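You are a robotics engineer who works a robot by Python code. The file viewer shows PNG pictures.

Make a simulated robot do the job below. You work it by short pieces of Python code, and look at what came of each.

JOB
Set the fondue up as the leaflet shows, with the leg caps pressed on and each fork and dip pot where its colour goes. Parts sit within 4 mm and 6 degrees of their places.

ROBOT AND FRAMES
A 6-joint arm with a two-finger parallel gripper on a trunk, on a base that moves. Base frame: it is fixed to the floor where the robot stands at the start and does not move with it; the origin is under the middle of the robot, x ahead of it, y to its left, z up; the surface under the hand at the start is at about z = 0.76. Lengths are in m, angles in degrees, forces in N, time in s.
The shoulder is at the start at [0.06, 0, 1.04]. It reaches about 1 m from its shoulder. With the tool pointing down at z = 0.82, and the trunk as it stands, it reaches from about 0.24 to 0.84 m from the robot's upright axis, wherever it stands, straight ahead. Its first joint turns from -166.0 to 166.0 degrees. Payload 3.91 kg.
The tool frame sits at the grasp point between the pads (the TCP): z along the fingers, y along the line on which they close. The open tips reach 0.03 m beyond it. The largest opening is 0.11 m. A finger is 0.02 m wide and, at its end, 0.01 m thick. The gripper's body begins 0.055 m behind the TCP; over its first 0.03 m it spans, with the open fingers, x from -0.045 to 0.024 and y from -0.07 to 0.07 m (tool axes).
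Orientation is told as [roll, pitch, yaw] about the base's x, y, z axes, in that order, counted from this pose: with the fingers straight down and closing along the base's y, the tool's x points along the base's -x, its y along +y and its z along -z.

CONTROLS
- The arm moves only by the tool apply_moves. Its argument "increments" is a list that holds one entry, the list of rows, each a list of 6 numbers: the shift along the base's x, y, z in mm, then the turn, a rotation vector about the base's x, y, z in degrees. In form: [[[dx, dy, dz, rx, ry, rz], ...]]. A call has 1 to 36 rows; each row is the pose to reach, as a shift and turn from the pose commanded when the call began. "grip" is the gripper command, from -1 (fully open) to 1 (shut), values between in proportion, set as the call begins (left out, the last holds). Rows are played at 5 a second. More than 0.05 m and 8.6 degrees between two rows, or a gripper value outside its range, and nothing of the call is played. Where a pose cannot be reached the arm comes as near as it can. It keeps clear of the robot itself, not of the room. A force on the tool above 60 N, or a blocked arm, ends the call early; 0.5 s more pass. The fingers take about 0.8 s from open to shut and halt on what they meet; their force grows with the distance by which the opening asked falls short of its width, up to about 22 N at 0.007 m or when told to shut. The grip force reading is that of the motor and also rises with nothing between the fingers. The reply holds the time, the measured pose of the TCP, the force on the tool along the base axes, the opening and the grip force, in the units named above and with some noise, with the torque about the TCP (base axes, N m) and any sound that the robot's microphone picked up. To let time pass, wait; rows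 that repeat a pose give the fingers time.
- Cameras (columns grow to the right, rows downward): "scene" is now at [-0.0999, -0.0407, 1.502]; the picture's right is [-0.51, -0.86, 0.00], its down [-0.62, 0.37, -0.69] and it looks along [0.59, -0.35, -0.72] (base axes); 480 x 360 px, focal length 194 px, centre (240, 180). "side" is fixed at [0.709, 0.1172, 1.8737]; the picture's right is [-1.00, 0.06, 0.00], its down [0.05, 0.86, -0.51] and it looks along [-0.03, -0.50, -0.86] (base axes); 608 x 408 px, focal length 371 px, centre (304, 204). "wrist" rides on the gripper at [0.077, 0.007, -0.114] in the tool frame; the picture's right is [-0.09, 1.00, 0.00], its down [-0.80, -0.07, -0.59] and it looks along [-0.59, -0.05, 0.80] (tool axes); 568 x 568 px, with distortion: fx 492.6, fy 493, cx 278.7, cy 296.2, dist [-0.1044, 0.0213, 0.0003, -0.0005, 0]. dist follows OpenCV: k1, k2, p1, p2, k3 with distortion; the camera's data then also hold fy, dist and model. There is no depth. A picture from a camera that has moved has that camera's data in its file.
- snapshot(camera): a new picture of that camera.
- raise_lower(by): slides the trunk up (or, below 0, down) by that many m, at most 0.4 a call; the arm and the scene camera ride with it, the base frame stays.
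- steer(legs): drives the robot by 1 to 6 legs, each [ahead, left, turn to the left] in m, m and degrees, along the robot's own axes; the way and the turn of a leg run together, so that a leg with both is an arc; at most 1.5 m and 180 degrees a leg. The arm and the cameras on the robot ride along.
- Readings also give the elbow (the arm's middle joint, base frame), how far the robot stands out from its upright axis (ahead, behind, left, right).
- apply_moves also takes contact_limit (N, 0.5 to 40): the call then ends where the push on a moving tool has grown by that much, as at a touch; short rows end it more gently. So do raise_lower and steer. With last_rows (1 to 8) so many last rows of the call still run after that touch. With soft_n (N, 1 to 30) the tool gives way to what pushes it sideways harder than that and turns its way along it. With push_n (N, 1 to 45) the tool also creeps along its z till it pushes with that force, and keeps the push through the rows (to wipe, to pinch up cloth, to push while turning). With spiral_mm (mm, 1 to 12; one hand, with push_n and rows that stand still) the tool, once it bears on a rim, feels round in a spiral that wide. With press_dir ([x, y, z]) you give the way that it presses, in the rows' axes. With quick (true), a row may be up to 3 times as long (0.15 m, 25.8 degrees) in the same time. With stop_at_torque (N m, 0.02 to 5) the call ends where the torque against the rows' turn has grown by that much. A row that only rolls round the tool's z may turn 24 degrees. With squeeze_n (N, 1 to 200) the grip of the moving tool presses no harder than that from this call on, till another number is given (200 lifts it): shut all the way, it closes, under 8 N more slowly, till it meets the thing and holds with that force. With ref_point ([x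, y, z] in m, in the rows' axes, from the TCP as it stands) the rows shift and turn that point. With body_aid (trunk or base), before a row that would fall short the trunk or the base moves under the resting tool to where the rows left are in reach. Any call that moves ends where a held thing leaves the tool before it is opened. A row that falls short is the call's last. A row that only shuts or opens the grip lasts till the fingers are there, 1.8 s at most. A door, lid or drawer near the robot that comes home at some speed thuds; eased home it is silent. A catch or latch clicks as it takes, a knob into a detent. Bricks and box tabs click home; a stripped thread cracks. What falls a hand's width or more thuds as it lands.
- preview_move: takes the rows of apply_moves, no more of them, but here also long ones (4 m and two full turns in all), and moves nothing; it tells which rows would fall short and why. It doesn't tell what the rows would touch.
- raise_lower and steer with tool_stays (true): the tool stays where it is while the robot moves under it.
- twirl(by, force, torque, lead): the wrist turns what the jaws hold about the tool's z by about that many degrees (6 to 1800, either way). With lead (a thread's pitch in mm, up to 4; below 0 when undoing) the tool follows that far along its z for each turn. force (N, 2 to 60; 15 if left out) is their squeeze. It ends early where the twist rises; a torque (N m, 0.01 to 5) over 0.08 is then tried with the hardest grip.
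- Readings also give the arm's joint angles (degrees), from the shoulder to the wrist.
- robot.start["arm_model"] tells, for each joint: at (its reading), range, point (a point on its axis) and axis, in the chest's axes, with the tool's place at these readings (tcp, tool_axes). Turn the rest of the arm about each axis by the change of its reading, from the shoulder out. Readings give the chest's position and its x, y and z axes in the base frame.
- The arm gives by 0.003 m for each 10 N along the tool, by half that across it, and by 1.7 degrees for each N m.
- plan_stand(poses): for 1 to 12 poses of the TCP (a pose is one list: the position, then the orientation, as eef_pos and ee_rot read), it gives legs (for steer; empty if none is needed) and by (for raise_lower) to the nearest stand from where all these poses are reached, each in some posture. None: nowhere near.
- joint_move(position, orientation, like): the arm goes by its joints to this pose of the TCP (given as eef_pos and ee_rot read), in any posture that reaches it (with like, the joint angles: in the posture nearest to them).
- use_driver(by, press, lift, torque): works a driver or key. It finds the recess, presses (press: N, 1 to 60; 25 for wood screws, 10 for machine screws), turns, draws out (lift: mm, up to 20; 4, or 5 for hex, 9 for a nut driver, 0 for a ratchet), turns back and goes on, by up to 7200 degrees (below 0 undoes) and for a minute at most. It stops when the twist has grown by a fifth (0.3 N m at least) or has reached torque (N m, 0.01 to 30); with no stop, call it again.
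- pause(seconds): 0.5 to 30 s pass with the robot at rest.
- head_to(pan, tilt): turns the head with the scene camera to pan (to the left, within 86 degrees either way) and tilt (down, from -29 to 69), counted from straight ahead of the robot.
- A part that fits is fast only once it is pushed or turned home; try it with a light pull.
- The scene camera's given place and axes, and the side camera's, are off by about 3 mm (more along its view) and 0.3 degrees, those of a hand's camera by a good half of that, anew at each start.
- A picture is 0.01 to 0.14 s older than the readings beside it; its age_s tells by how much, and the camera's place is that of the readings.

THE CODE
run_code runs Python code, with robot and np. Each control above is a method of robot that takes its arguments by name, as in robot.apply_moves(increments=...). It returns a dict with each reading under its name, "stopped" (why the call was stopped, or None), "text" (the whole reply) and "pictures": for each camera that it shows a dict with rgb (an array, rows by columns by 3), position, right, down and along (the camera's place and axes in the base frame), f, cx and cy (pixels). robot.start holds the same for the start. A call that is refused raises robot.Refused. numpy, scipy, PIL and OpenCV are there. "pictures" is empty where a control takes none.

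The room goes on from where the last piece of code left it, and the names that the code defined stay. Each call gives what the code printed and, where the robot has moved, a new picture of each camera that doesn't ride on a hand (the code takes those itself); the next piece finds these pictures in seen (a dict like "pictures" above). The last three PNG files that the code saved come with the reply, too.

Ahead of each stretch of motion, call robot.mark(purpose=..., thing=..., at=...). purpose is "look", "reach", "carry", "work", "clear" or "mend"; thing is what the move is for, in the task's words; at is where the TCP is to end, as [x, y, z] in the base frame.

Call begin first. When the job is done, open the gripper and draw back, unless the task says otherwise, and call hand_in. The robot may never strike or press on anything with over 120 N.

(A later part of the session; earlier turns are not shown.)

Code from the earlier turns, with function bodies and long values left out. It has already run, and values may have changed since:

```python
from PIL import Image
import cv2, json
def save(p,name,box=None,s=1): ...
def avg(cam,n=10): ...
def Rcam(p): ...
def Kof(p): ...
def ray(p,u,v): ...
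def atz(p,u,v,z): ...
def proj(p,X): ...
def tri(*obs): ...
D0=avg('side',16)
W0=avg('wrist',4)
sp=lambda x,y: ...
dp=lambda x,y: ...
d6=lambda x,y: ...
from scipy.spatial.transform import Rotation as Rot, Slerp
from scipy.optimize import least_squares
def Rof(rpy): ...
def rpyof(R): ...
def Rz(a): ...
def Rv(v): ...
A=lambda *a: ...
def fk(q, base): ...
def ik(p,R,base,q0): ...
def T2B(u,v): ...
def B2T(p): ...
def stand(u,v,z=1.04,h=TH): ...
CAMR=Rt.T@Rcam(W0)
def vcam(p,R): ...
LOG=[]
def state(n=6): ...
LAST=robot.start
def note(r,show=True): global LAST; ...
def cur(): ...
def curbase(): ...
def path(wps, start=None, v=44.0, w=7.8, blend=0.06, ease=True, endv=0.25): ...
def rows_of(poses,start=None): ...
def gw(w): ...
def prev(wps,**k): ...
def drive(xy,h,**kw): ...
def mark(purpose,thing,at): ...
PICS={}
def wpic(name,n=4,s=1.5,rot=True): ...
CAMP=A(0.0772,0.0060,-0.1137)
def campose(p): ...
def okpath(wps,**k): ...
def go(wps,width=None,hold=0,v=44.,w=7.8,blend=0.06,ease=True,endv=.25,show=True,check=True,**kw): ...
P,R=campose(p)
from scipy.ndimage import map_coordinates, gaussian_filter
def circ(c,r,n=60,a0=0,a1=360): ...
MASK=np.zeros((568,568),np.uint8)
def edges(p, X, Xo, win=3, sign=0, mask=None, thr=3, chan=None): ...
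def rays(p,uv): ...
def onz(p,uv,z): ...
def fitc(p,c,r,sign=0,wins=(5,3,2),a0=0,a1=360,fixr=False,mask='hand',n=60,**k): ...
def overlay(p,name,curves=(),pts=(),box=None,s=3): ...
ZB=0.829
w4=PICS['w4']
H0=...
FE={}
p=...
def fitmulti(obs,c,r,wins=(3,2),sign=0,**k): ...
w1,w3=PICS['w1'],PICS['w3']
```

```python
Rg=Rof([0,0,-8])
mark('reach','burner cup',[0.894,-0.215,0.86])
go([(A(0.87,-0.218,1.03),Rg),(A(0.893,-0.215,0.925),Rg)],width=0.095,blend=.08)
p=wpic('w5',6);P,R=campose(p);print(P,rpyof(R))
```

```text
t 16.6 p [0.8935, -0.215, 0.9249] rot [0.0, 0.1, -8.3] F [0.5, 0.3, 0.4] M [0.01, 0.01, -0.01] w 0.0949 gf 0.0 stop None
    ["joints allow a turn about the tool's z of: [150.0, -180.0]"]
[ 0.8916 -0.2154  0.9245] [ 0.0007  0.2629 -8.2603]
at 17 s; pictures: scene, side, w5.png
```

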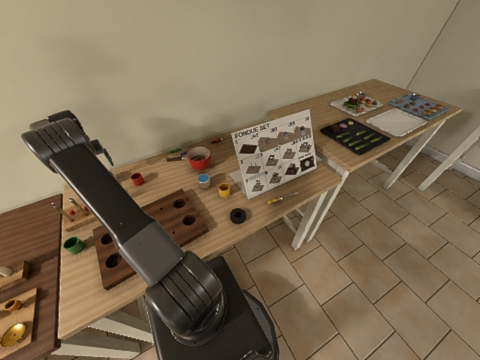

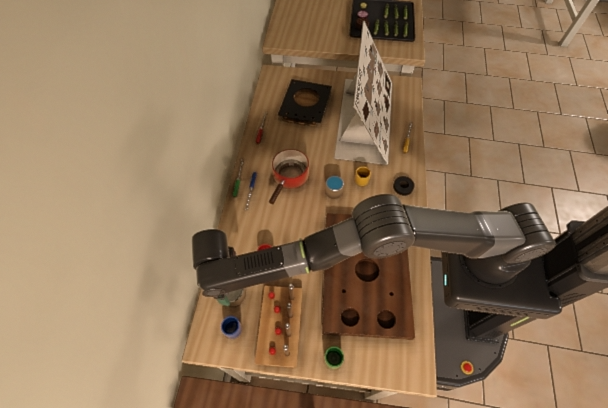

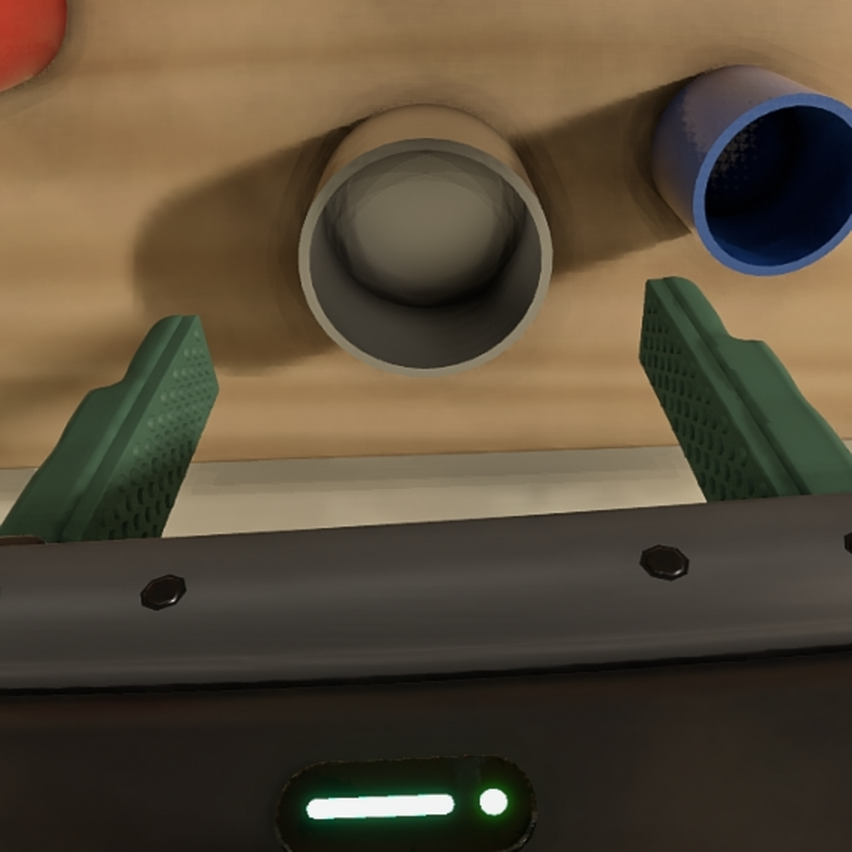

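```python
w5=PICS['w5']
def toolcam(p):
    c=dict(p);c['position']=CAMP.copy();c['right'],c['down'],c['along']=CAMR.T;return c
tc=toolcam(w5)
def px(x,y,s=1.5,box=(0,0)): return ((x+.5)/s-.5+box[0],(y+.5)/s-.5+box[1])
for w,a,b in [(.0949,(196,316),(646,279)),(.0949,(219,388),(640,356)),(.1099,(165,319),(681,279)),(.1099,(188,393),(673,357))]:
    o,d1=ray(tc,*px(*a));o,d2=ray(tc,*px(*b))
    t=np.linalg.lstsq(np.c_[-d1,d2],A(0,w,0),rcond=None)[0];print(o+d1*t[0],o+d2*t[1])
for z in (.843,.847,.851):
    f=fitc(w5,atz(w5,*px(426,257),z),.0345,wins=(3,2));g=fitc(w5,atz(w5,*px(426,259),z),.031,sign=1,wins=(3,2))
    print(z,f['c'],f['r'],f['sd'],g['c'],g['r'],g['sd'])
overlay(w5,'a.png',pts=[f['e'],g['e']],box=(90,40,568,300),s=3)
```

```text
[ 0.0111 -0.0476  0.0276] [0.0113 0.0473 0.0277]
[-0.0074 -0.0472  0.0281] [-0.0074  0.0477  0.0281]
[ 0.0107 -0.0549  0.0286] [0.0104 0.055  0.0285]
[-0.0081 -0.0547  0.0282] [-0.0082  0.0552  0.0281]
0.843 [ 0.8942 -0.2149  0.843 ] 0.03487747049213241 0.3425504632384793 [ 0.8967 -0.2157  0.843 ] 0.03256777923227858 0.04322183958087658
0.847 [ 0.8927 -0.2146  0.847 ] 0.03413738712078699 0.3197060275849442 [ 0.895  -0.2153  0.847 ] 0.0319017324970035 0.04158526799935905
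0.851 [ 0.8905 -0.2142  0.851 ] 0.03397154345420552 0.2729978568926511 [ 0.891  -0.2143  0.851 ] 0.031686853365684144 0.2474119335318381
at 17 s; pictures: a.png
```

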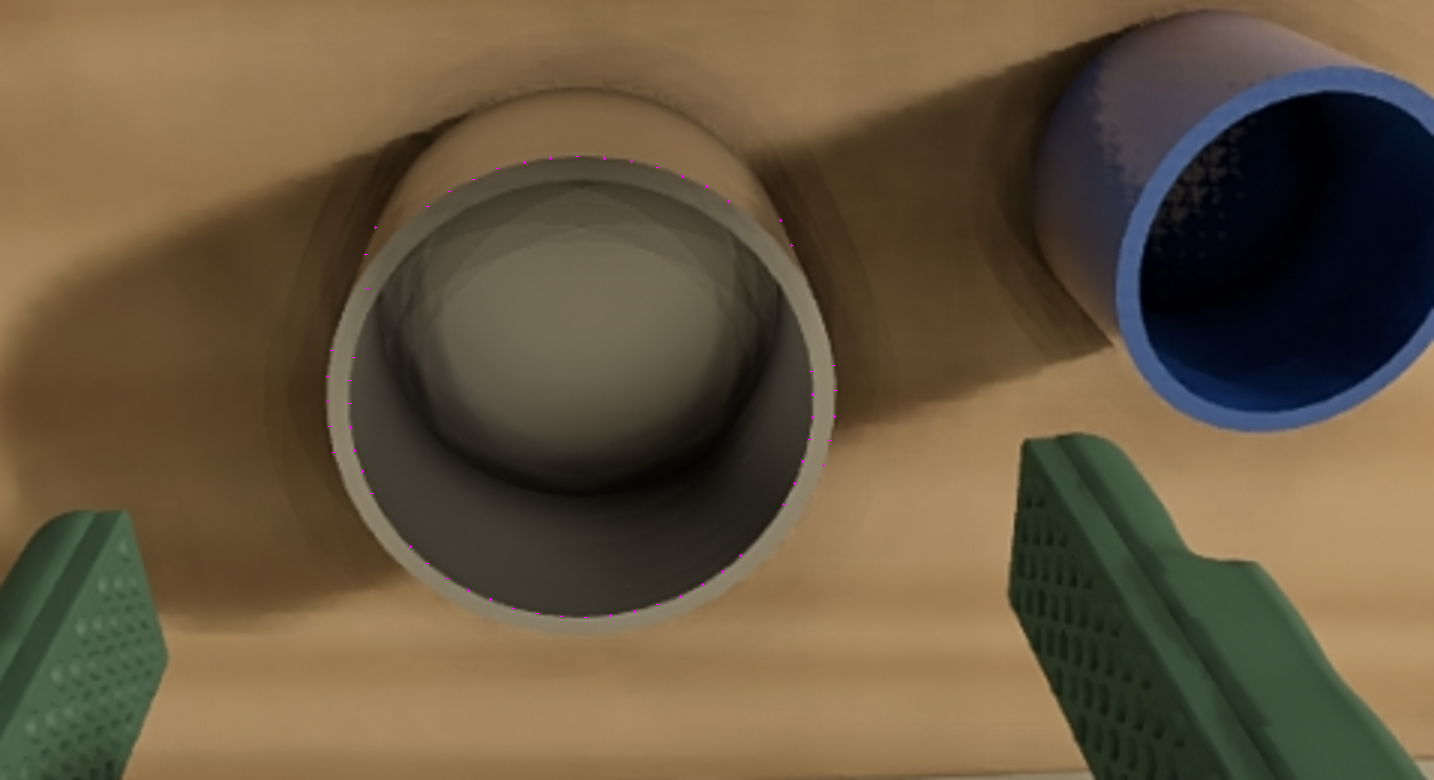

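```python
# tool frame re-centred on the finger pads as the hand camera sees them
CAMP_N=CAMP.copy();CAMP=CAMP_N+A(-0.0015,0,0.001)
FUSE=[None]
def note(r,show=True):
    global LAST
    LAST=r;LOG.append({k:v for k,v in r.items() if k!='pictures'});FUSE[0]=None
    if show:
        print('t',r['time_s'],'p',r['eef_pos'],'rot',r['ee_rot'],'F',r['ft_force'],'M',r['moment'],'w',r['width'],'gf',r['grasp_force'],'stop',r['stopped'])
        std=('time_s','eef_pos','ee_rot','ft_force','moment','width','grasp_force','joint angles','elbow','trunk travel','robot x','stands out','chest','head pan','joints allow')
        ex=[l for l in r['text'].split('\n') if not l.startswith(std)]
        if ex: print('   ',ex)
    return r
def cur():
    if FUSE[0] is None:
        q=robot.snapshot(camera='wrist')['pictures']['wrist'];Rc=Rcam(q)@CAMR.T;Pc=q['position']-Rc@CAMP_N
        R=Rot.from_matrix([Rc,Rof(LAST['ee_rot'])]).mean().as_matrix()
        FUSE[0]=((Pc+A(*LAST['eef_pos']))/2,R)
        LOG[-1]['camP']=Pc;LOG[-1]['camR']=Rc
    return FUSE[0][0].copy(),FUSE[0][1].copy()
def wpic(name,n=6,s=1.5,show=True):
    p=avg('wrist',n);P,R=cur();q=vcam(P,R);q['rgb']=p['rgb'];q['tcp']=(P,R);q['raw']={k:p[k] for k in ('position','right','down','along')};q['w']=LAST['width'];PICS[name]=q
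    if show: save(q,name+'.png',(0,0,568,380),s)
    return q
def grip(width=None,**kw):
    return note(robot.apply_moves(increments=[[[0.]*6]],grip=1. if width is None else gw(width),**kw))
FUSE[0]=None
p=wpic('w5',show=False)
g=fitc(p,atz(p,*px(426,259),.845),.032,sign=1,wins=(3,2));print(g['c'],g['r'],g['sd'],cur()[0])
for z in (.797,.8,.803,.806): print(z,np.linalg.norm(atz(p,*px(426,104),z)[:2]-g['c'][:2]))
c=g['c'];G=A(c[0],c[1],0.857)
mark('reach','burner cup',G)
go([(G+A(0,0,.035),Rg),(G,Rg)],v=30)
grip()
GZ=cur()[0][2]
p=wpic('w6')
```

```text
[ 0.8958 -0.2148  0.845 ] 0.032798226029009 0.22861272877943567 [ 0.8926 -0.2152  0.9247]
0.797 0.031430503303587494
0.8 0.032018482358997916
0.803 0.03260649401218439
0.806 0.03319453653082538
t 18.0 p [0.8974, -0.2154, 0.8568] rot [0.0, 0.2, -8.3] F [0.0, -0.4, 0.0] M [0.02, 0.0, -0.01] w 0.0949 gf 0.0 stop None
t 19.3 p [0.8973, -0.2152, 0.8569] rot [-0.1, 0.3, -7.9] F [0.9, 1.1, 0.2] M [-0.02, 0.0, 0.01] w 0.0701 gf 22.1 stop None
    ['mean force: [-0.02, 0.05, -0.07]']
at 19 s; pictures: scene, side, w6.png
```

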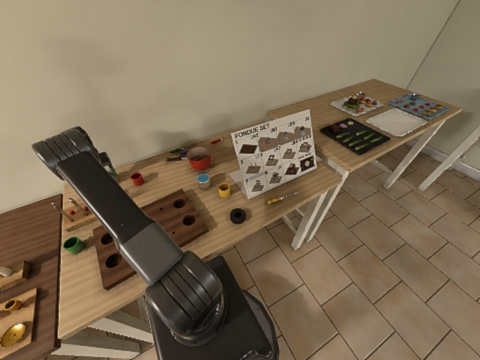

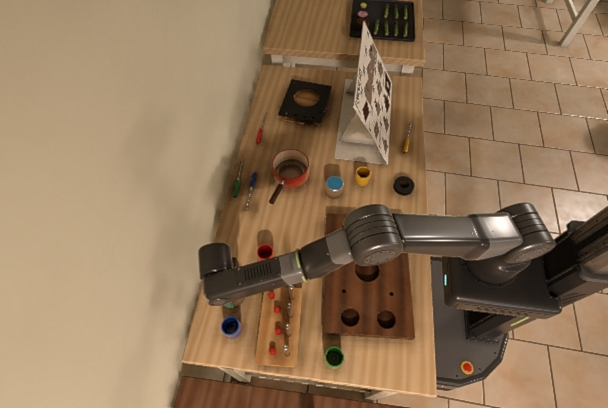

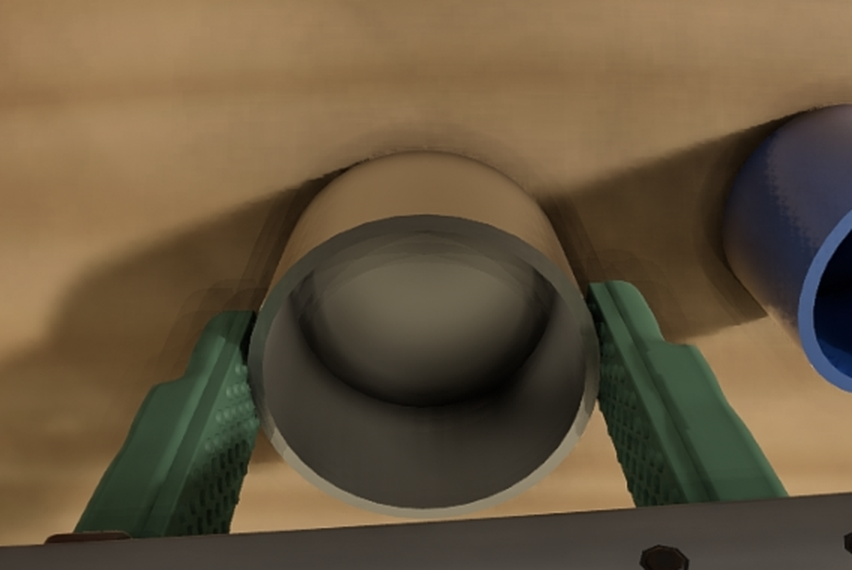

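```python
def fitpts(p,uvs,r=None,z=None,c0=None):
    # horizontal circle through picture points, with known radius or known height
    uvs=np.array(uvs,float);z0=z if z is not None else c0[2];Q=onz(p,uvs,z0)
    def res(x):
        zz=z if z is not None else x[2];rr=r if r is not None else x[2]
        return (np.linalg.norm(onz(p,uvs,zz)[:,:2]-x[:2],axis=1)-rr)*1000
    m=Q.mean(0) if c0 is None else c0
    s=least_squares(res,[m[0],m[1],z0 if z is None else np.linalg.norm(Q-m,axis=1).mean()],loss='cauchy',f_scale=.3,x_scale=.001)
    return A(s.x[0],s.x[1],z if z is not None else s.x[2]),(r if r is not None else s.x[2]),np.median(abs(s.fun))
def rim(p,clicks,z,r=None,sign=0,s=1.5,box=(0,0),wins=(2.5,1.5),mask=None,a0=0,a1=360,**k):
    c,r0,_=fitpts(p,[px(x,y,s,box) for x,y in clicks],z=z)
    f=fitc(p,c,r0,sign=sign,wins=wins,mask=mask,a0=a0,a1=a1,n=90,**k)
    if r is not None:
        c,_,sd=fitpts(p,f['e'],r=r,c0=f['c']);f.update(c=c,r=r,sd=sd)
    return f
def intool(p,X): P,R=p['tcp'];return R.T@(X-P)
p=PICS['w6']
o=rim(p,[(426,214),(249,360),(600,360),(426,519),(300,262),(550,258)],.845,r=.035)
i=rim(p,[(426,231),(263,365),(586,365),(426,509)],o['c'][2])
print(o['c'],o['sd'],i['c'],i['r'],i['sd'],intool(p,o['c']))
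q=PICS['w5'];o5=rim(q,[(426,138),(299,256),(553,256),(426,377)],.845,r=.035);print(o5['c'],o5['sd'])
for z in (.797,.8,.803,.806): print(z,np.linalg.norm(atz(p,*px(426,151),z)[:2]-o['c'][:2]),np.linalg.norm(atz(q,*px(426,104),z)[:2]-o5['c'][:2]))
overlay(p,'a.png',pts=[o['e'],i['e']],box=(140,80,440,360),s=3)
```

```text
[ 0.8986 -0.2159  0.8452] 0.053110798076107246 [ 0.8986 -0.2159  0.8452] 0.03199936501937895 0.03442057985852259 [-0.0021  0.0001  0.0121]
[ 0.8978 -0.2154  0.8455] 0.04715520182376268
0.797 0.03343988992616984 0.0335821132765939
0.8 0.03420206210666595 0.03416997689395406
0.803 0.03496428005740023 0.03475787499662837
0.806 0.035726540848878906 0.03534580586385974
at 19 s; pictures: a.png
```

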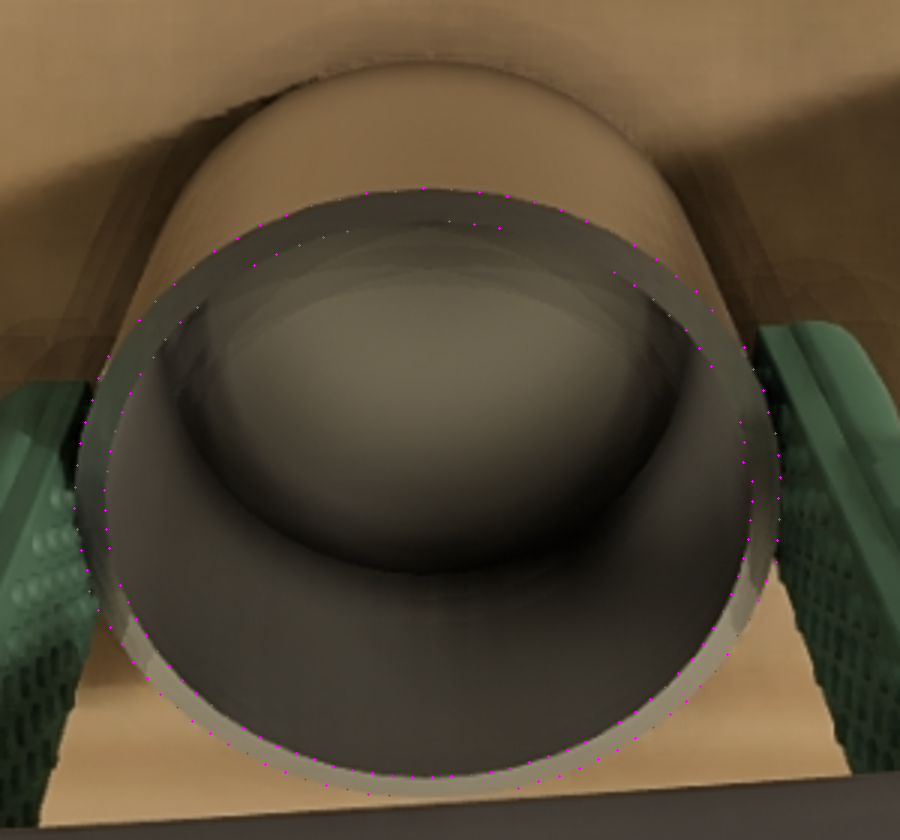

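```python
for k in ('w0','w1','w3','w4'):
    p=PICS[k];Rc=Rcam(p)@CAMR.T;Pc=p['position']-Rc@CAMP_N;tp,tR=p['tcp']
    P=(Pc+tp)/2;R=Rot.from_matrix([Rc,tR]).mean().as_matrix();q=vcam(P,R);q['rgb']=p['rgb'];q['tcp']=(P,R);q['w']=.11;PICS[k]=q
w0,w1,w3,w4=[PICS[k] for k in ('w0','w1','w3','w4')]
legtop=tri((w1,*px(636,706,6,(330,130))),(D0,*px(547,515,6,(200,200))));print(legtop)
ZB=.828
BC=fitc(w4,[0.5027,-0.2577,ZB],.036,sign=1)['c'];print(BC)
cupT=intool(PICS['w6'],o['c'])
P,R=cur();tgt=A(BC[0],BC[1],ZB+.025+.044)-Rg@cupT
mark('carry','burner cup',tgt-A(0,0,.04))
go([(A(P[0]-.005,P[1],1.02),Rg),(A(tgt[0]+.03,tgt[1],1.02),Rg),(tgt,Rg)],blend=.09)
p=wpic('w7')
```

```text
(array([ 0.7253, -0.1882,  0.9398]), [np.float64(0.9), np.float64(0.9)])
[ 0.5028 -0.2575  0.828 ]
t 23.2 p [0.5022, -0.257, 0.9095] rot [0.1, -0.3, -7.9] F [-0.7, -0.5, -1.5] M [-0.03, 0.03, 0.0] w 0.0701 gf 21.9 stop None
at 23 s; pictures: scene, side, w7.png
```

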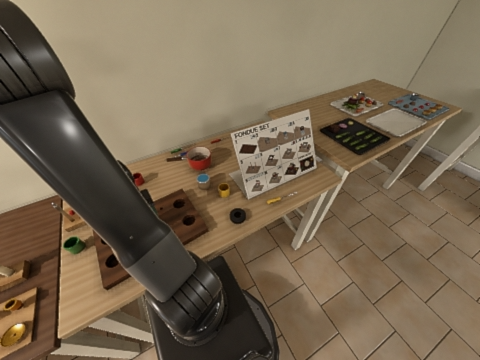

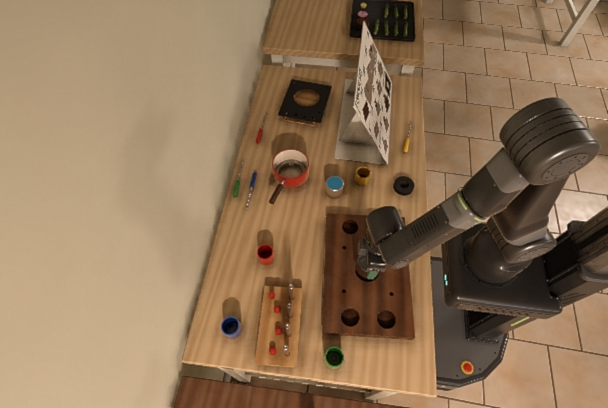

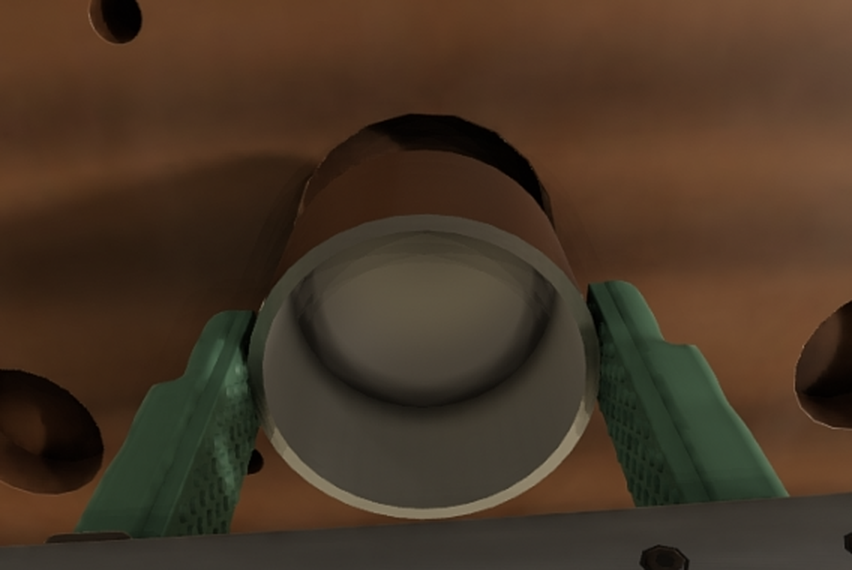

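```python
w4=PICS['w4']
BH={}
for n,(uv,r) in H0.items():
    f=fitc(w4,atz(w4,uv[0]/1.5,uv[1]/1.5,ZB),r,sign=1,wins=(6,3,2));BH[n]=(f['c'],f['r'])
yb=np.degrees(np.arctan2(*((BH['Lfl'][0]+BH['Lfr'][0]-BH['Lnl'][0]-BH['Lnr'][0])[[1,0]])));print(yb)
for n in BH: print(n,(Rz(-yb)@(BH[n][0]-BH['C'][0]))*1000,BH[n][1]*2000)
LS=.0675;DX=.0497;DY=.1390
BM={'C':(0,0,.0360),'Lnr':(-LS,-LS,.0063),'Lnl':(-LS,LS,.0063),'Lfr':(LS,-LS,.0063),'Lfl':(LS,LS,.0063),'Dnr':(-DX,-DY,.0259),'Dnl':(-DX,DY,.0259),'Dfr':(DX,-DY,.0259),'Dfl':(DX,DY,.0259)}
BOARD=A(BH['C'][0][0],BH['C'][0][1],ZB,yb)
def bpt(B,x,y,z=0): return B[:3]+Rz(B[3])@A(x,y,z)
def polymask(*polys,s=1.5,base=None):
    m=np.zeros((568,568),np.uint8) if base is None else base.copy()
    for q in polys: cv2.fillPoly(m,[(np.array(q)/s).astype(np.int32)],1)
    return m
def handmask(p):
    g=p['rgb'].astype(float);m=((g[...,1]>g[...,0]*1.12)&(g[...,1]>g[...,2]*1.02)).astype(np.uint8)
    m=cv2.dilate(cv2.morphologyEx(m,cv2.MORPH_OPEN,np.ones((3,3),np.uint8)),np.ones((5,5),np.uint8))
    return polymask([(0,540),(852,485),(852,852),(0,852)],base=m)
def fitboard(p,names,mask=None,B0=None,wins=(6,3,2),show=None,zprior=1.5):
    B=(BOARD if B0 is None else B0).copy();Bp=B.copy();m=handmask(p)
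    if mask is not None: m=m|mask
    for win in wins:
        E={}
        for n in names:
            x,y,r=BM[n];c=bpt(B,x,y);k=int(np.clip(r*3000,30,100))
            e=edges(p,circ(c,r,k),circ(c,r*1.1,k),win,1,m,thr=2)
            if len(e)>4: E[n]=e
        def res(b): return np.r_[np.concatenate([(np.linalg.norm(onz(p,e,b[2])[:,:2]-bpt(b,*BM[n][:2])[:2],axis=1)-BM[n][2])*1000 for n,e in E.items()]),(b[2]-Bp[2])*1000/zprior*.3,(b[3]-Bp[3])/.3*.3]
        s=least_squares(res,B,loss='cauchy',f_scale=.3,x_scale=[.001,.001,.001,.3]);B=s.x
    if show: overlay(p,show,pts=list(E.values()),s=2)
    print('board',B,'sd',round(np.median(abs(s.fun)),3),{n:len(e) for n,e in E.items()})
    return B
p=PICS['w7']
mk=polymask([(285,235),(330,175),(380,150),(450,145),(510,170),(565,230),(610,330),(600,540),(240,540),(245,330)])
B=fitboard(p,BM,mk,show='a.png')
o7=rim(p,[(426,214),(249,360),(600,360),(426,519),(300,262),(550,258)],cur()[0][2]-.012,r=.035);print(o7['c'],intool(p,o7['c']),cur()[0],rpyof(cur()[1]))
for k in ('w4','w3','w1'): fitboard(PICS[k],BM,MASK,zprior=10)
```

```text
-7.091168077569719
C [0. 0. 0.] 71.89334483993953
Lnr [-67.5162 -67.5798   0.    ] 12.608922167184987
Lnl [-67.5361  67.5019   0.    ] 12.621787401149128
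Lfr [ 67.5876 -67.5786   0.    ] 12.390839207705978
Lfl [67.4891 67.5007  0.    ] 12.562269349107579
Dnr [ -49.6184 -139.0896    0.    ] 51.60345734356381
Dnl [-49.7109 138.9127   0.    ] 51.78415216112689
Dfr [  49.7063 -139.1657    0.    ] 51.50590712259625
Dfl [ 49.7764 138.8181   0.    ] 51.96595456879186
board [ 0.5033 -0.2564  0.8267 -7.1163] sd 0.11 {'C': 39, 'Lnr': 18, 'Dfr': 46, 'Dfl': 30}
[ 0.5034 -0.2571  0.8983] [-0.002   0.0001  0.0117] [ 0.5014 -0.257   0.91  ] [ 0.143  -0.2425 -7.9359]
board [ 0.5028 -0.2576  0.828  -7.0897] sd 0.108 {'C': 99, 'Lnr': 30, 'Lnl': 30, 'Lfr': 30, 'Lfl': 30, 'Dnr': 76, 'Dnl': 77, 'Dfr': 57, 'Dfl': 38}
board [ 0.503  -0.2587  0.8282 -7.139 ] sd 0.141 {'C': 44, 'Lnr': 30, 'Dnr': 77, 'Dfr': 77}
board [ 0.5036 -0.256   0.8276 -7.1586] sd 0.099 {'Lfr': 30, 'Lfl': 23, 'Dfr': 61, 'Dfl': 13}
at 23 s; pictures: a.png
```

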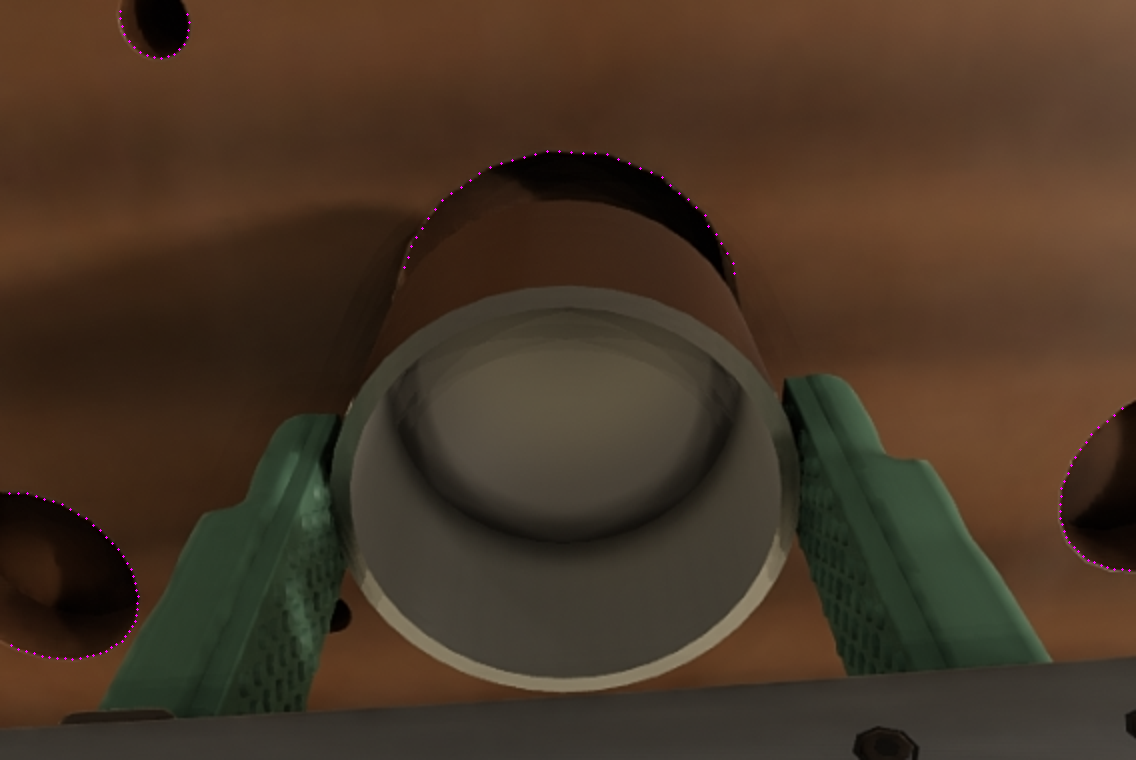

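```python
def down(d,dxy=(0,0),R=None,lim=5,step=4.,**kw):
    P,R_=cur();R=R_ if R is None else R
    n=max(2,int(np.ceil(d*1000/step)));ps=[]
    sl=Slerp([0,1],Rot.from_matrix([R_,R]))
    for i in range(1,n+1):
        a=min(1,i/max(1,min(3,n//2)));ps.append((P+A(dxy[0]*a,dxy[1]*a,-d*i/n),sl(a).as_matrix()))
    return note(robot.apply_moves(increments=[rows_of(ps)],contact_limit=lim,**kw))
mark('carry','burner cup',[0.5013,-0.2565,0.865])
down(.05,(-.0001,.0007),Rof([0,0.15,-7.95]))
print(cur()[0]);p=wpic('w8')
```

```text
t 26.4 p [0.501, -0.2565, 0.8649] rot [0.1, -0.3, -7.9] F [-0.3, -0.1, 0.1] M [0.01, -0.04, -0.02] w 0.0701 gf 22.1 stop stopped in row 13: the force on the tool changed by as much as was asked; the commanded pose now lies on the row's line, as far along as the tool got
    ["stopped in row 13: the force on the tool changed by as much as was asked; the commanded pose now lies on the row's line, as far along as the tool got"]
[ 0.5009 -0.257   0.8649]
at 26 s; pictures: scene, side, w8.png
```

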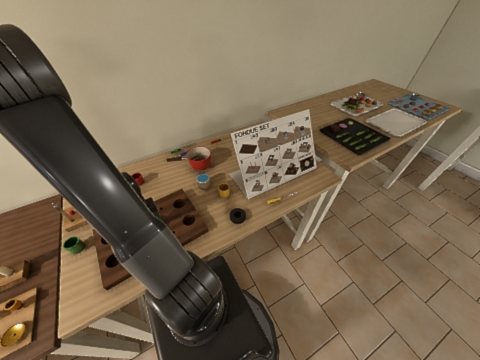

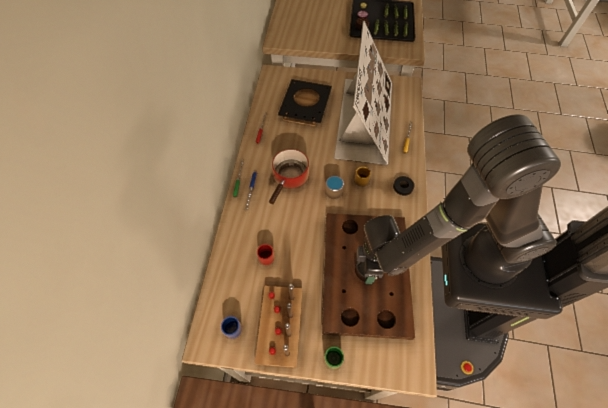

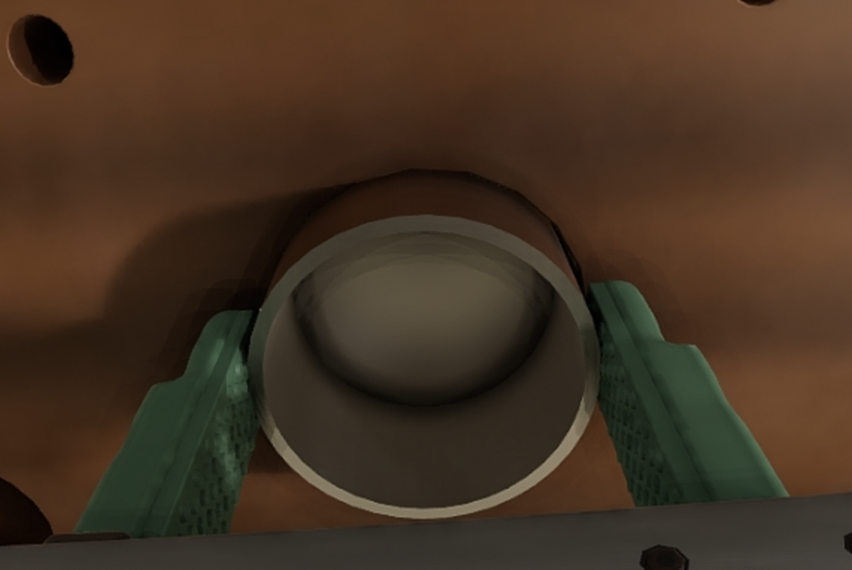

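```python
def go(wps,width=None,hold=0,pre=0,v=44.,w=7.8,blend=0.06,ease=True,endv=.25,show=True,check=True,**kw):
    ps=path(wps,v=v,w=w,blend=blend,ease=ease,endv=endv)
    if check:
        n=len(ps);pp=ps if n<=36 else [ps[int(i)] for i in np.linspace(0,n-1,36)]
        t=robot.preview_move(increments=[rows_of(pp)])['text']
        if not t.startswith('every row is in reach'): raise RuntimeError(t)
    st=cur();ps=[st]*pre+ps+[ps[-1]]*hold
    if width is not None: kw['grip']=gw(width)
    while ps:
        n=len(ps) if len(ps)<=36 else min(36,(len(ps)+1)//2)
        r=note(robot.apply_moves(increments=[rows_of(ps[:n],st)],**kw),show)
        if r['stopped'] or 'out of reach' in r['text']: break
        st=ps[n-1];ps=ps[n:]
    return r
def note(r,show=True):
    global LAST
    LAST=r;LOG.append({k:v for k,v in r.items() if k!='pictures'});FUSE[0]=None
    if show:
        print('t',r['time_s'],'p',r['eef_pos'],'rot',r['ee_rot'],'F',r['ft_force'],'M',r['moment'],'w',r['width'],'gf',r['grasp_force'],'stop',(r['stopped'] or '')[:70])
        std=('time_s','eef_pos','ee_rot','ft_force','moment','width','grasp_force','joint angles','elbow','trunk travel','robot x','stands out','chest','head pan','joints allow','stopped in row')
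        ex=[l for l in r['text'].split('\n') if not l.startswith(std)]
        if ex: print('   ',ex)
    return r
p=PICS['w6']
for z in (.801,.803,.805,.807): print(z,np.linalg.norm(atz(p,*px(426,407),z)[:2]-o['c'][:2]))
f=rim(w3,[(425,390),(384.5,421),(467,418),(425,450)],.854);print(f['c'],f['r'],f['sd'])
F0=f['c'];P,R=cur()
mark('clear','burner cup',P+A(0,0,.06))
grip(.085)
mark('reach','fuel can',F0+A(0,0,.02))
go([(P+A(0,0,.075),Rg),(A(F0[0],F0[1],.935),Rg)],blend=.04)
p=wpic('w9')
```

```text
0.801 0.033909031436550295
0.803 0.03259298191458369
0.805 0.031276940483295476
0.807 0.02996090820884199
[ 0.5694 -0.5527  0.854 ] 0.026795229199093364 0.0952685509498178
t 28.0 p [0.502, -0.2562, 0.8655] rot [0.1, -0.2, -7.9] F [-0.8, -1.1, 0.2] M [-0.02, 0.01, -0.02] w 0.0853 gf 0.0 stop 
    ['mean force: [0.08, 0.25, 0.07]']
t 30.7 p [0.5687, -0.5524, 0.9325] rot [-0.3, 0.2, -8.0] F [0.0, -0.5, -0.4] M [0.02, 0.02, 0.01] w 0.0853 gf 0.1 stop
at 31 s; pictures: scene, side, w9.png
```

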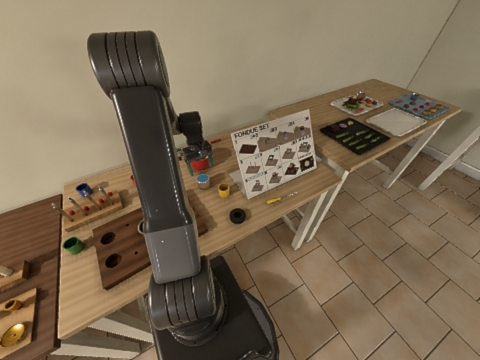

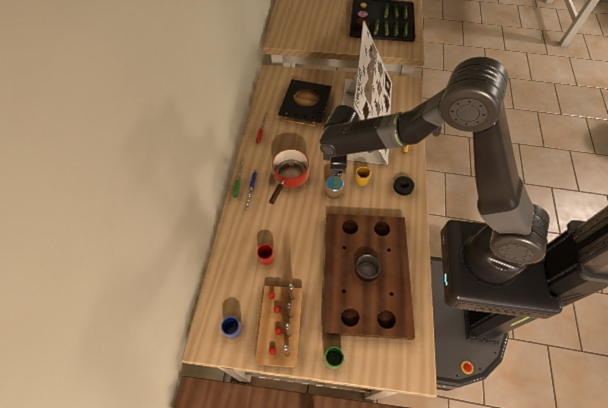

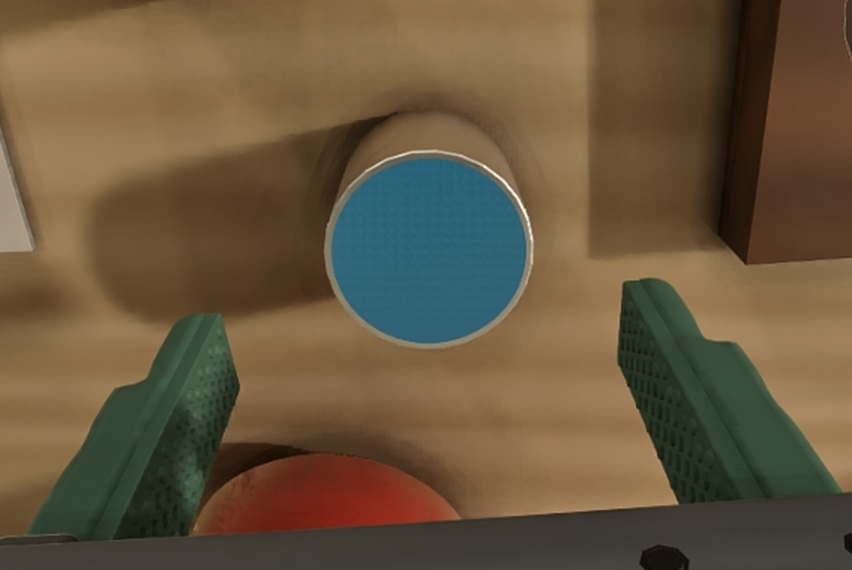

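```python
p=PICS['w9']
g=rim(p,[(428,157),(331,250),(527,248),(430,344)],.854);print(g['c'],g['r'],g['sd'])
def joint(obs,c,r):
    res=lambda x:np.concatenate([(np.linalg.norm(onz(p,e,x[2])[:,:2]-x[:2],axis=1)-x[3])*1000 for p,e in obs])
    s=least_squares(res,np.r_[c,r],loss='cauchy',f_scale=.5,x_scale=.001);return s.x,np.median(abs(s.fun))
x,sd=joint([(p,g['e']),(w3,f['e'])],g['c'],g['r']);print(x,sd)
for z in (.852,.854,.856):
    g=rim(p,[(428,157),(331,250),(527,248),(430,344)],z);g2=rim(p,[(428,150),(324,250),(534,248),(430,350)],z,wins=(1.5,))
    print(z,g['c'],g['r'],g2['r'],[round(np.linalg.norm(atz(p,*px(428,111),zz)[:2]-g['c'][:2]),4) for zz in (.8,.803)])
# the board's corner seen from the side gives its thickness
print(B2T(atz(p,*px(748,263),.8275)),[B2T(atz(p,*px(721,231),z)) for z in (.798,.8,.802,.804)])
```

```text
[ 0.5706 -0.5515  0.854 ] 0.026635235861856284 0.03256377916100242
[ 0.5709 -0.5517  0.853   0.0267] 0.18939272093362358
0.852 [ 0.5714 -0.5516  0.852 ] 0.026913107269547647 0.028864352585347947 [np.float64(0.0279), np.float64(0.0285)]
0.854 [ 0.5706 -0.5515  0.854 ] 0.026635235861856284 0.02856627857820391 [np.float64(0.0271), np.float64(0.0277)]
0.856 [ 0.5698 -0.5513  0.856 ] 0.026357713288614665 0.02826820616360089 [np.float64(0.0263), np.float64(0.0269)]
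[ 0.6791 -0.3335] [array([ 0.6795, -0.3323]), array([ 0.6787, -0.3331]), array([ 0.678 , -0.3339]), array([ 0.6772, -0.3347])]
at 31 s; pictures: none, as the robot has not moved
```

```python
G=A(0.5708,-0.5516,0.8748)
mark('reach','fuel can',G)
go([(G,Rg)],v=25)
grip()
p=wpic('w10')
```

```text
t 32.6 p [0.5703, -0.5533, 0.8763] rot [0.2, 0.1, -7.9] F [0.2, -0.3, 0.5] M [0.02, -0.03, -0.01] w 0.0853 gf 0.0 stop 
t 33.9 p [0.5704, -0.5534, 0.8762] rot [0.3, 0.2, -7.9] F [1.0, -0.2, -0.2] M [0.02, -0.01, -0.01] w 0.0562 gf 21.8 stop 
    ['mean force: [-0.04, -0.02, 0.07]']
at 34 s; pictures: scene, side, w10.png
```

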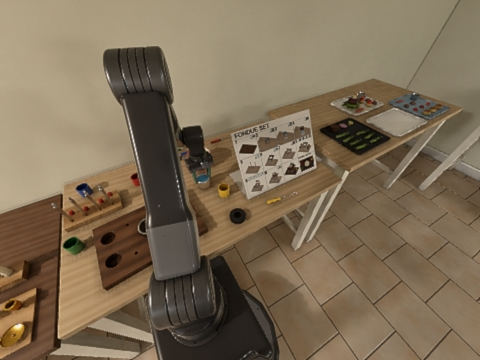

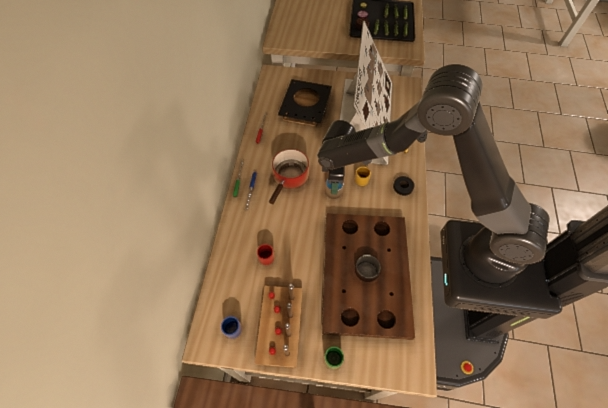

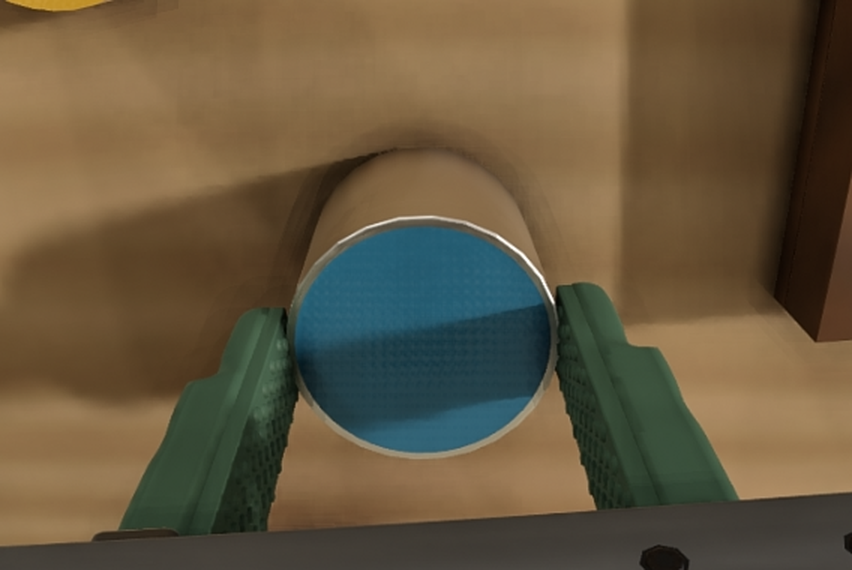

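```python
p=PICS['w10']
for z in (.851,.853,.855,.857):
    g=rim(PICS['w9'],[(428,157),(331,250),(527,248),(430,344)],z);h=rim(p,[(424,225),(295,340),(551,340),(424,453)],z)
    print(z,g['c'],g['r'],h['c'],h['r'],h['sd'],intool(p,h['c']))
```

```text
0.851 [ 0.5718 -0.5517  0.851 ] 0.027052308395812377 [ 0.5715 -0.553   0.851 ] 0.027127588098333325 0.023948094097205053 [-0.0011 -0.      0.0251]
0.853 [ 0.571  -0.5515  0.853 ] 0.026774348184803197 [ 0.5704 -0.5528  0.853 ] 0.026734849317222798 0.02360262775461669 [-0.      0.0001  0.0231]
0.855 [ 0.5702 -0.5514  0.855 ] 0.02649647474518068 [ 0.5693 -0.5526  0.855 ] 0.026342110330323652 0.023257103001569565 [0.0011 0.0002 0.0211]
0.857 [ 0.5694 -0.5512  0.857 ] 0.02621894961193289 [ 0.5682 -0.5523  0.857 ] 0.02594937114022294 0.02291152072255928 [0.0022 0.0002 0.0192]
at 34 s; pictures: none, as the robot has not moved
```

```python
BOARD=A(0.5031,-0.2572,0.8275,-7.11)
P,R=cur();tgt=A(BOARD[0],BOARD[1],0.952)
mark('carry','fuel can',[BOARD[0],BOARD[1],.886])
go([(A(P[0],P[1],.975),Rg),(tgt+A(0,0,.02),Rg),(tgt,Rg)],blend=.05,v=38)
p=wpic('w11')
```

```text
t 37.8 p [0.5036, -0.2546, 0.9521] rot [0.0, -0.1, -8.1] F [-0.6, -0.4, -1.8] M [0.05, 0.0, 0.0] w 0.0562 gf 22.0 stop
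at 38 s; pictures: scene, side, w11.png
```

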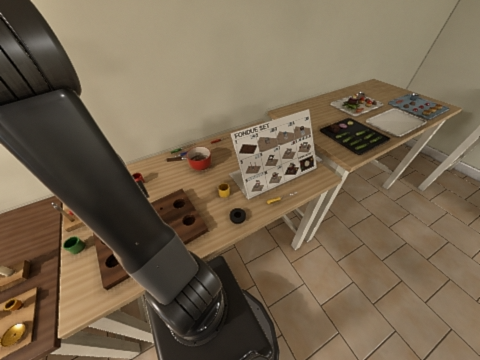

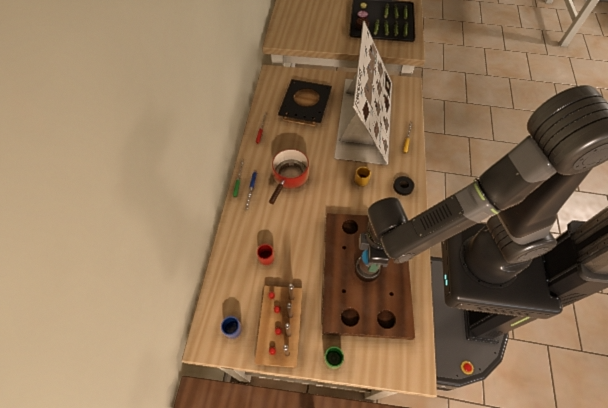

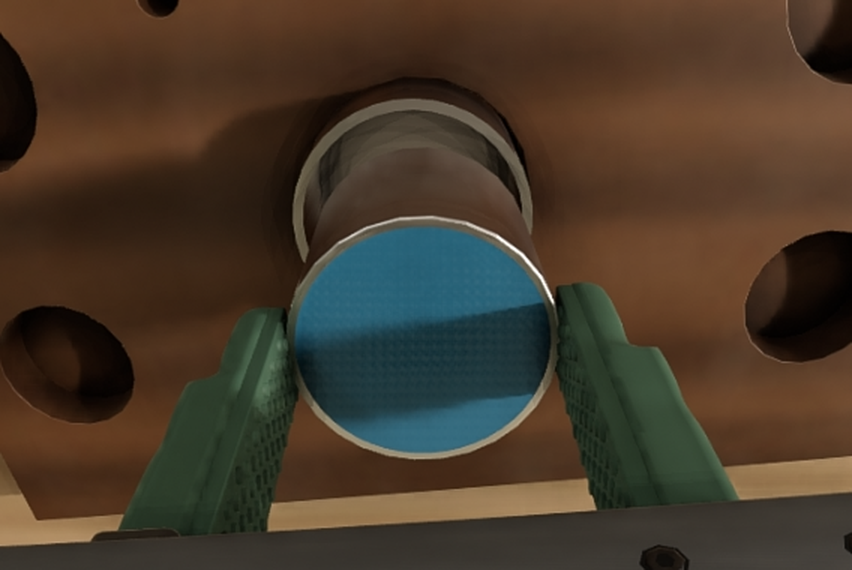

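```python
p=PICS['w11']
B=fitboard(p,[n for n in BM if n!='C'])
mk=polymask([(305,262),(320,205),(370,155),(420,145),(480,160),(525,215),(545,260),(560,460),(280,460)])
cu=rim(p,[(415,98),(293,215),(532,205),(330,128),(495,128)],.853,r=.035,mask=mk);print(cu['c'],cu['sd'],cu['n'])
h=rim(p,[(424,225),(295,340),(551,340),(424,453)],cur()[0][2]-.023,r=.0268);print(h['c'],intool(p,h['c']))
d=(cu['c']+B[:3])[:2]/2-h['c'][:2];print(d)
assert np.linalg.norm(d)<.006
down(.075,d,Rof([0.1,0.15,-8]),lim=4,step=5)
p=wpic('w12');print(cur()[0])
```

```text
board [ 0.5037 -0.256   0.8268 -7.2322] sd 0.1 {'Lnr': 10, 'Dnr': 22, 'Dnl': 16, 'Dfr': 65, 'Dfl': 50}
[ 0.5031 -0.2571  0.8543] 0.03558091795739099 49
[ 0.5043 -0.2546  0.9284] [-0.0001  0.      0.0232]
[-0.0009 -0.0019]
t 41.2 p [0.5011, -0.2568, 0.8881] rot [0.0, -0.1, -8.1] F [-0.3, 0.0, -0.6] M [0.02, 0.01, -0.02] w 0.0562 gf 21.4 stop stopped in row 15: the force on the tool changed by as much as was ask
[ 0.5015 -0.2565  0.8878]
at 41 s; pictures: scene, side, w12.png
```

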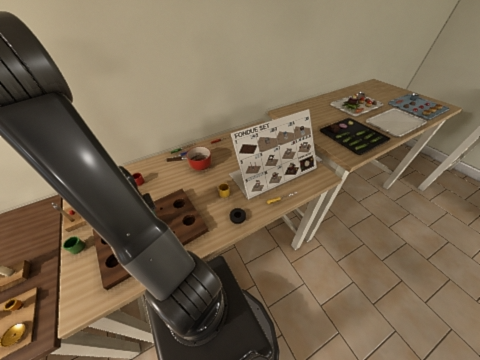

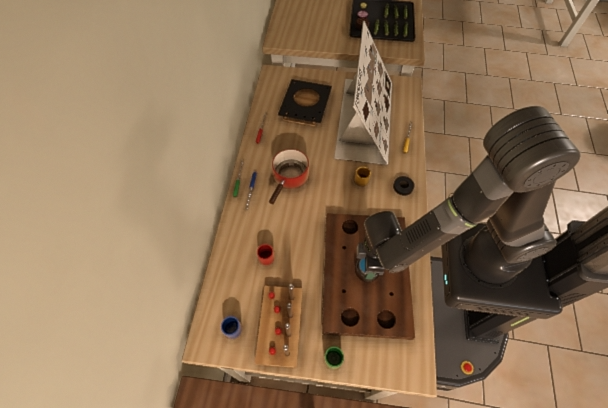

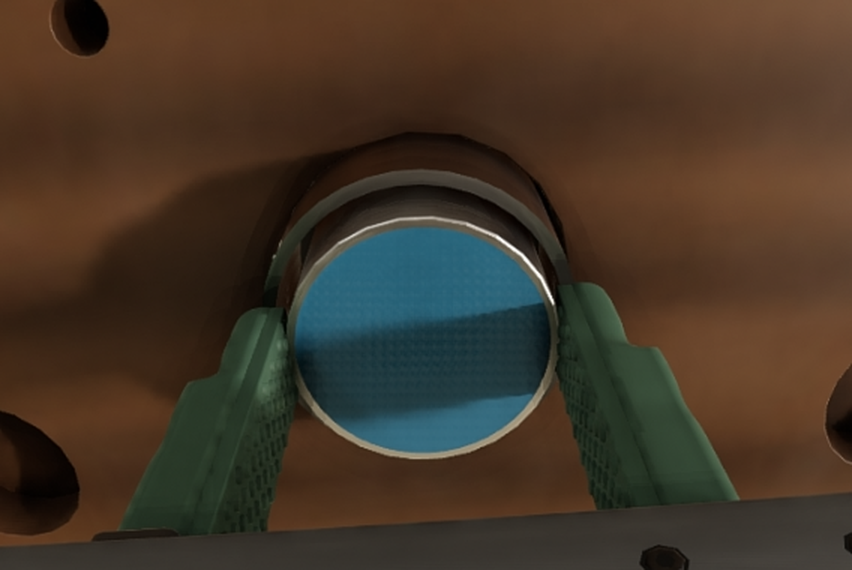

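```python
p=PICS['w12'];mk=polymask([(275,280),(320,215),(420,200),(520,215),(565,280),(560,470),(280,470)])
B=fitboard(p,['Lnr','Dfr','Dfl'])
h=rim(p,[(424,225),(295,340),(551,340),(424,453)],cur()[0][2]-.023,r=.0268);print(h['c'],h['c']-B[:3])
l=rim(w3,[(290,30),(260,59),(320,60),(291,90)],.822,sign=1);print(l['c'],l['r'])
l2=rim(w3,[(225,58),(355,60),(295,124),(245,105),(340,105)],.822,sign=1);print(l2['c'],l2['r'],l2['sd'])
L0=l['c'];P,R=cur()
mark('clear','fuel can',P+A(0,0,.05))
grip(.09)
mark('reach','burner lid',L0+A(0,0,.015))
go([(P+A(0,0,.06),Rg),(A(.42,-.46,.94),Rg),(A(L0[0],L0[1],.905),Rg)],blend=.05)
p=wpic('w13')
```

```text
board [ 0.5026 -0.2562  0.8264 -7.2412] sd 0.086 {'Lnr': 21, 'Dfr': 31, 'Dfl': 17}
[ 0.5018 -0.2565  0.8644] [-0.0008 -0.0003  0.038 ]
[ 0.3292 -0.5549  0.822 ] 0.015454684745846319
[ 0.3293 -0.5552  0.822 ] 0.033899345657787676 0.07162387590823813
t 42.0 p [0.5027, -0.2559, 0.8882] rot [0.0, 0.0, -8.2] F [1.4, -0.1, 0.2] M [0.0, -0.02, 0.01] w 0.0896 gf 0.1 stop 
    ['mean force: [-0.22, -0.04, 0.28]']
t 45.4 p [0.3301, -0.5562, 0.9055] rot [0.0, 0.0, -8.1] F [-1.2, 1.1, 0.2] M [0.02, -0.02, -0.01] w 0.0896 gf 0.1 stop
at 45 s; pictures: scene, side, w13.png
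```

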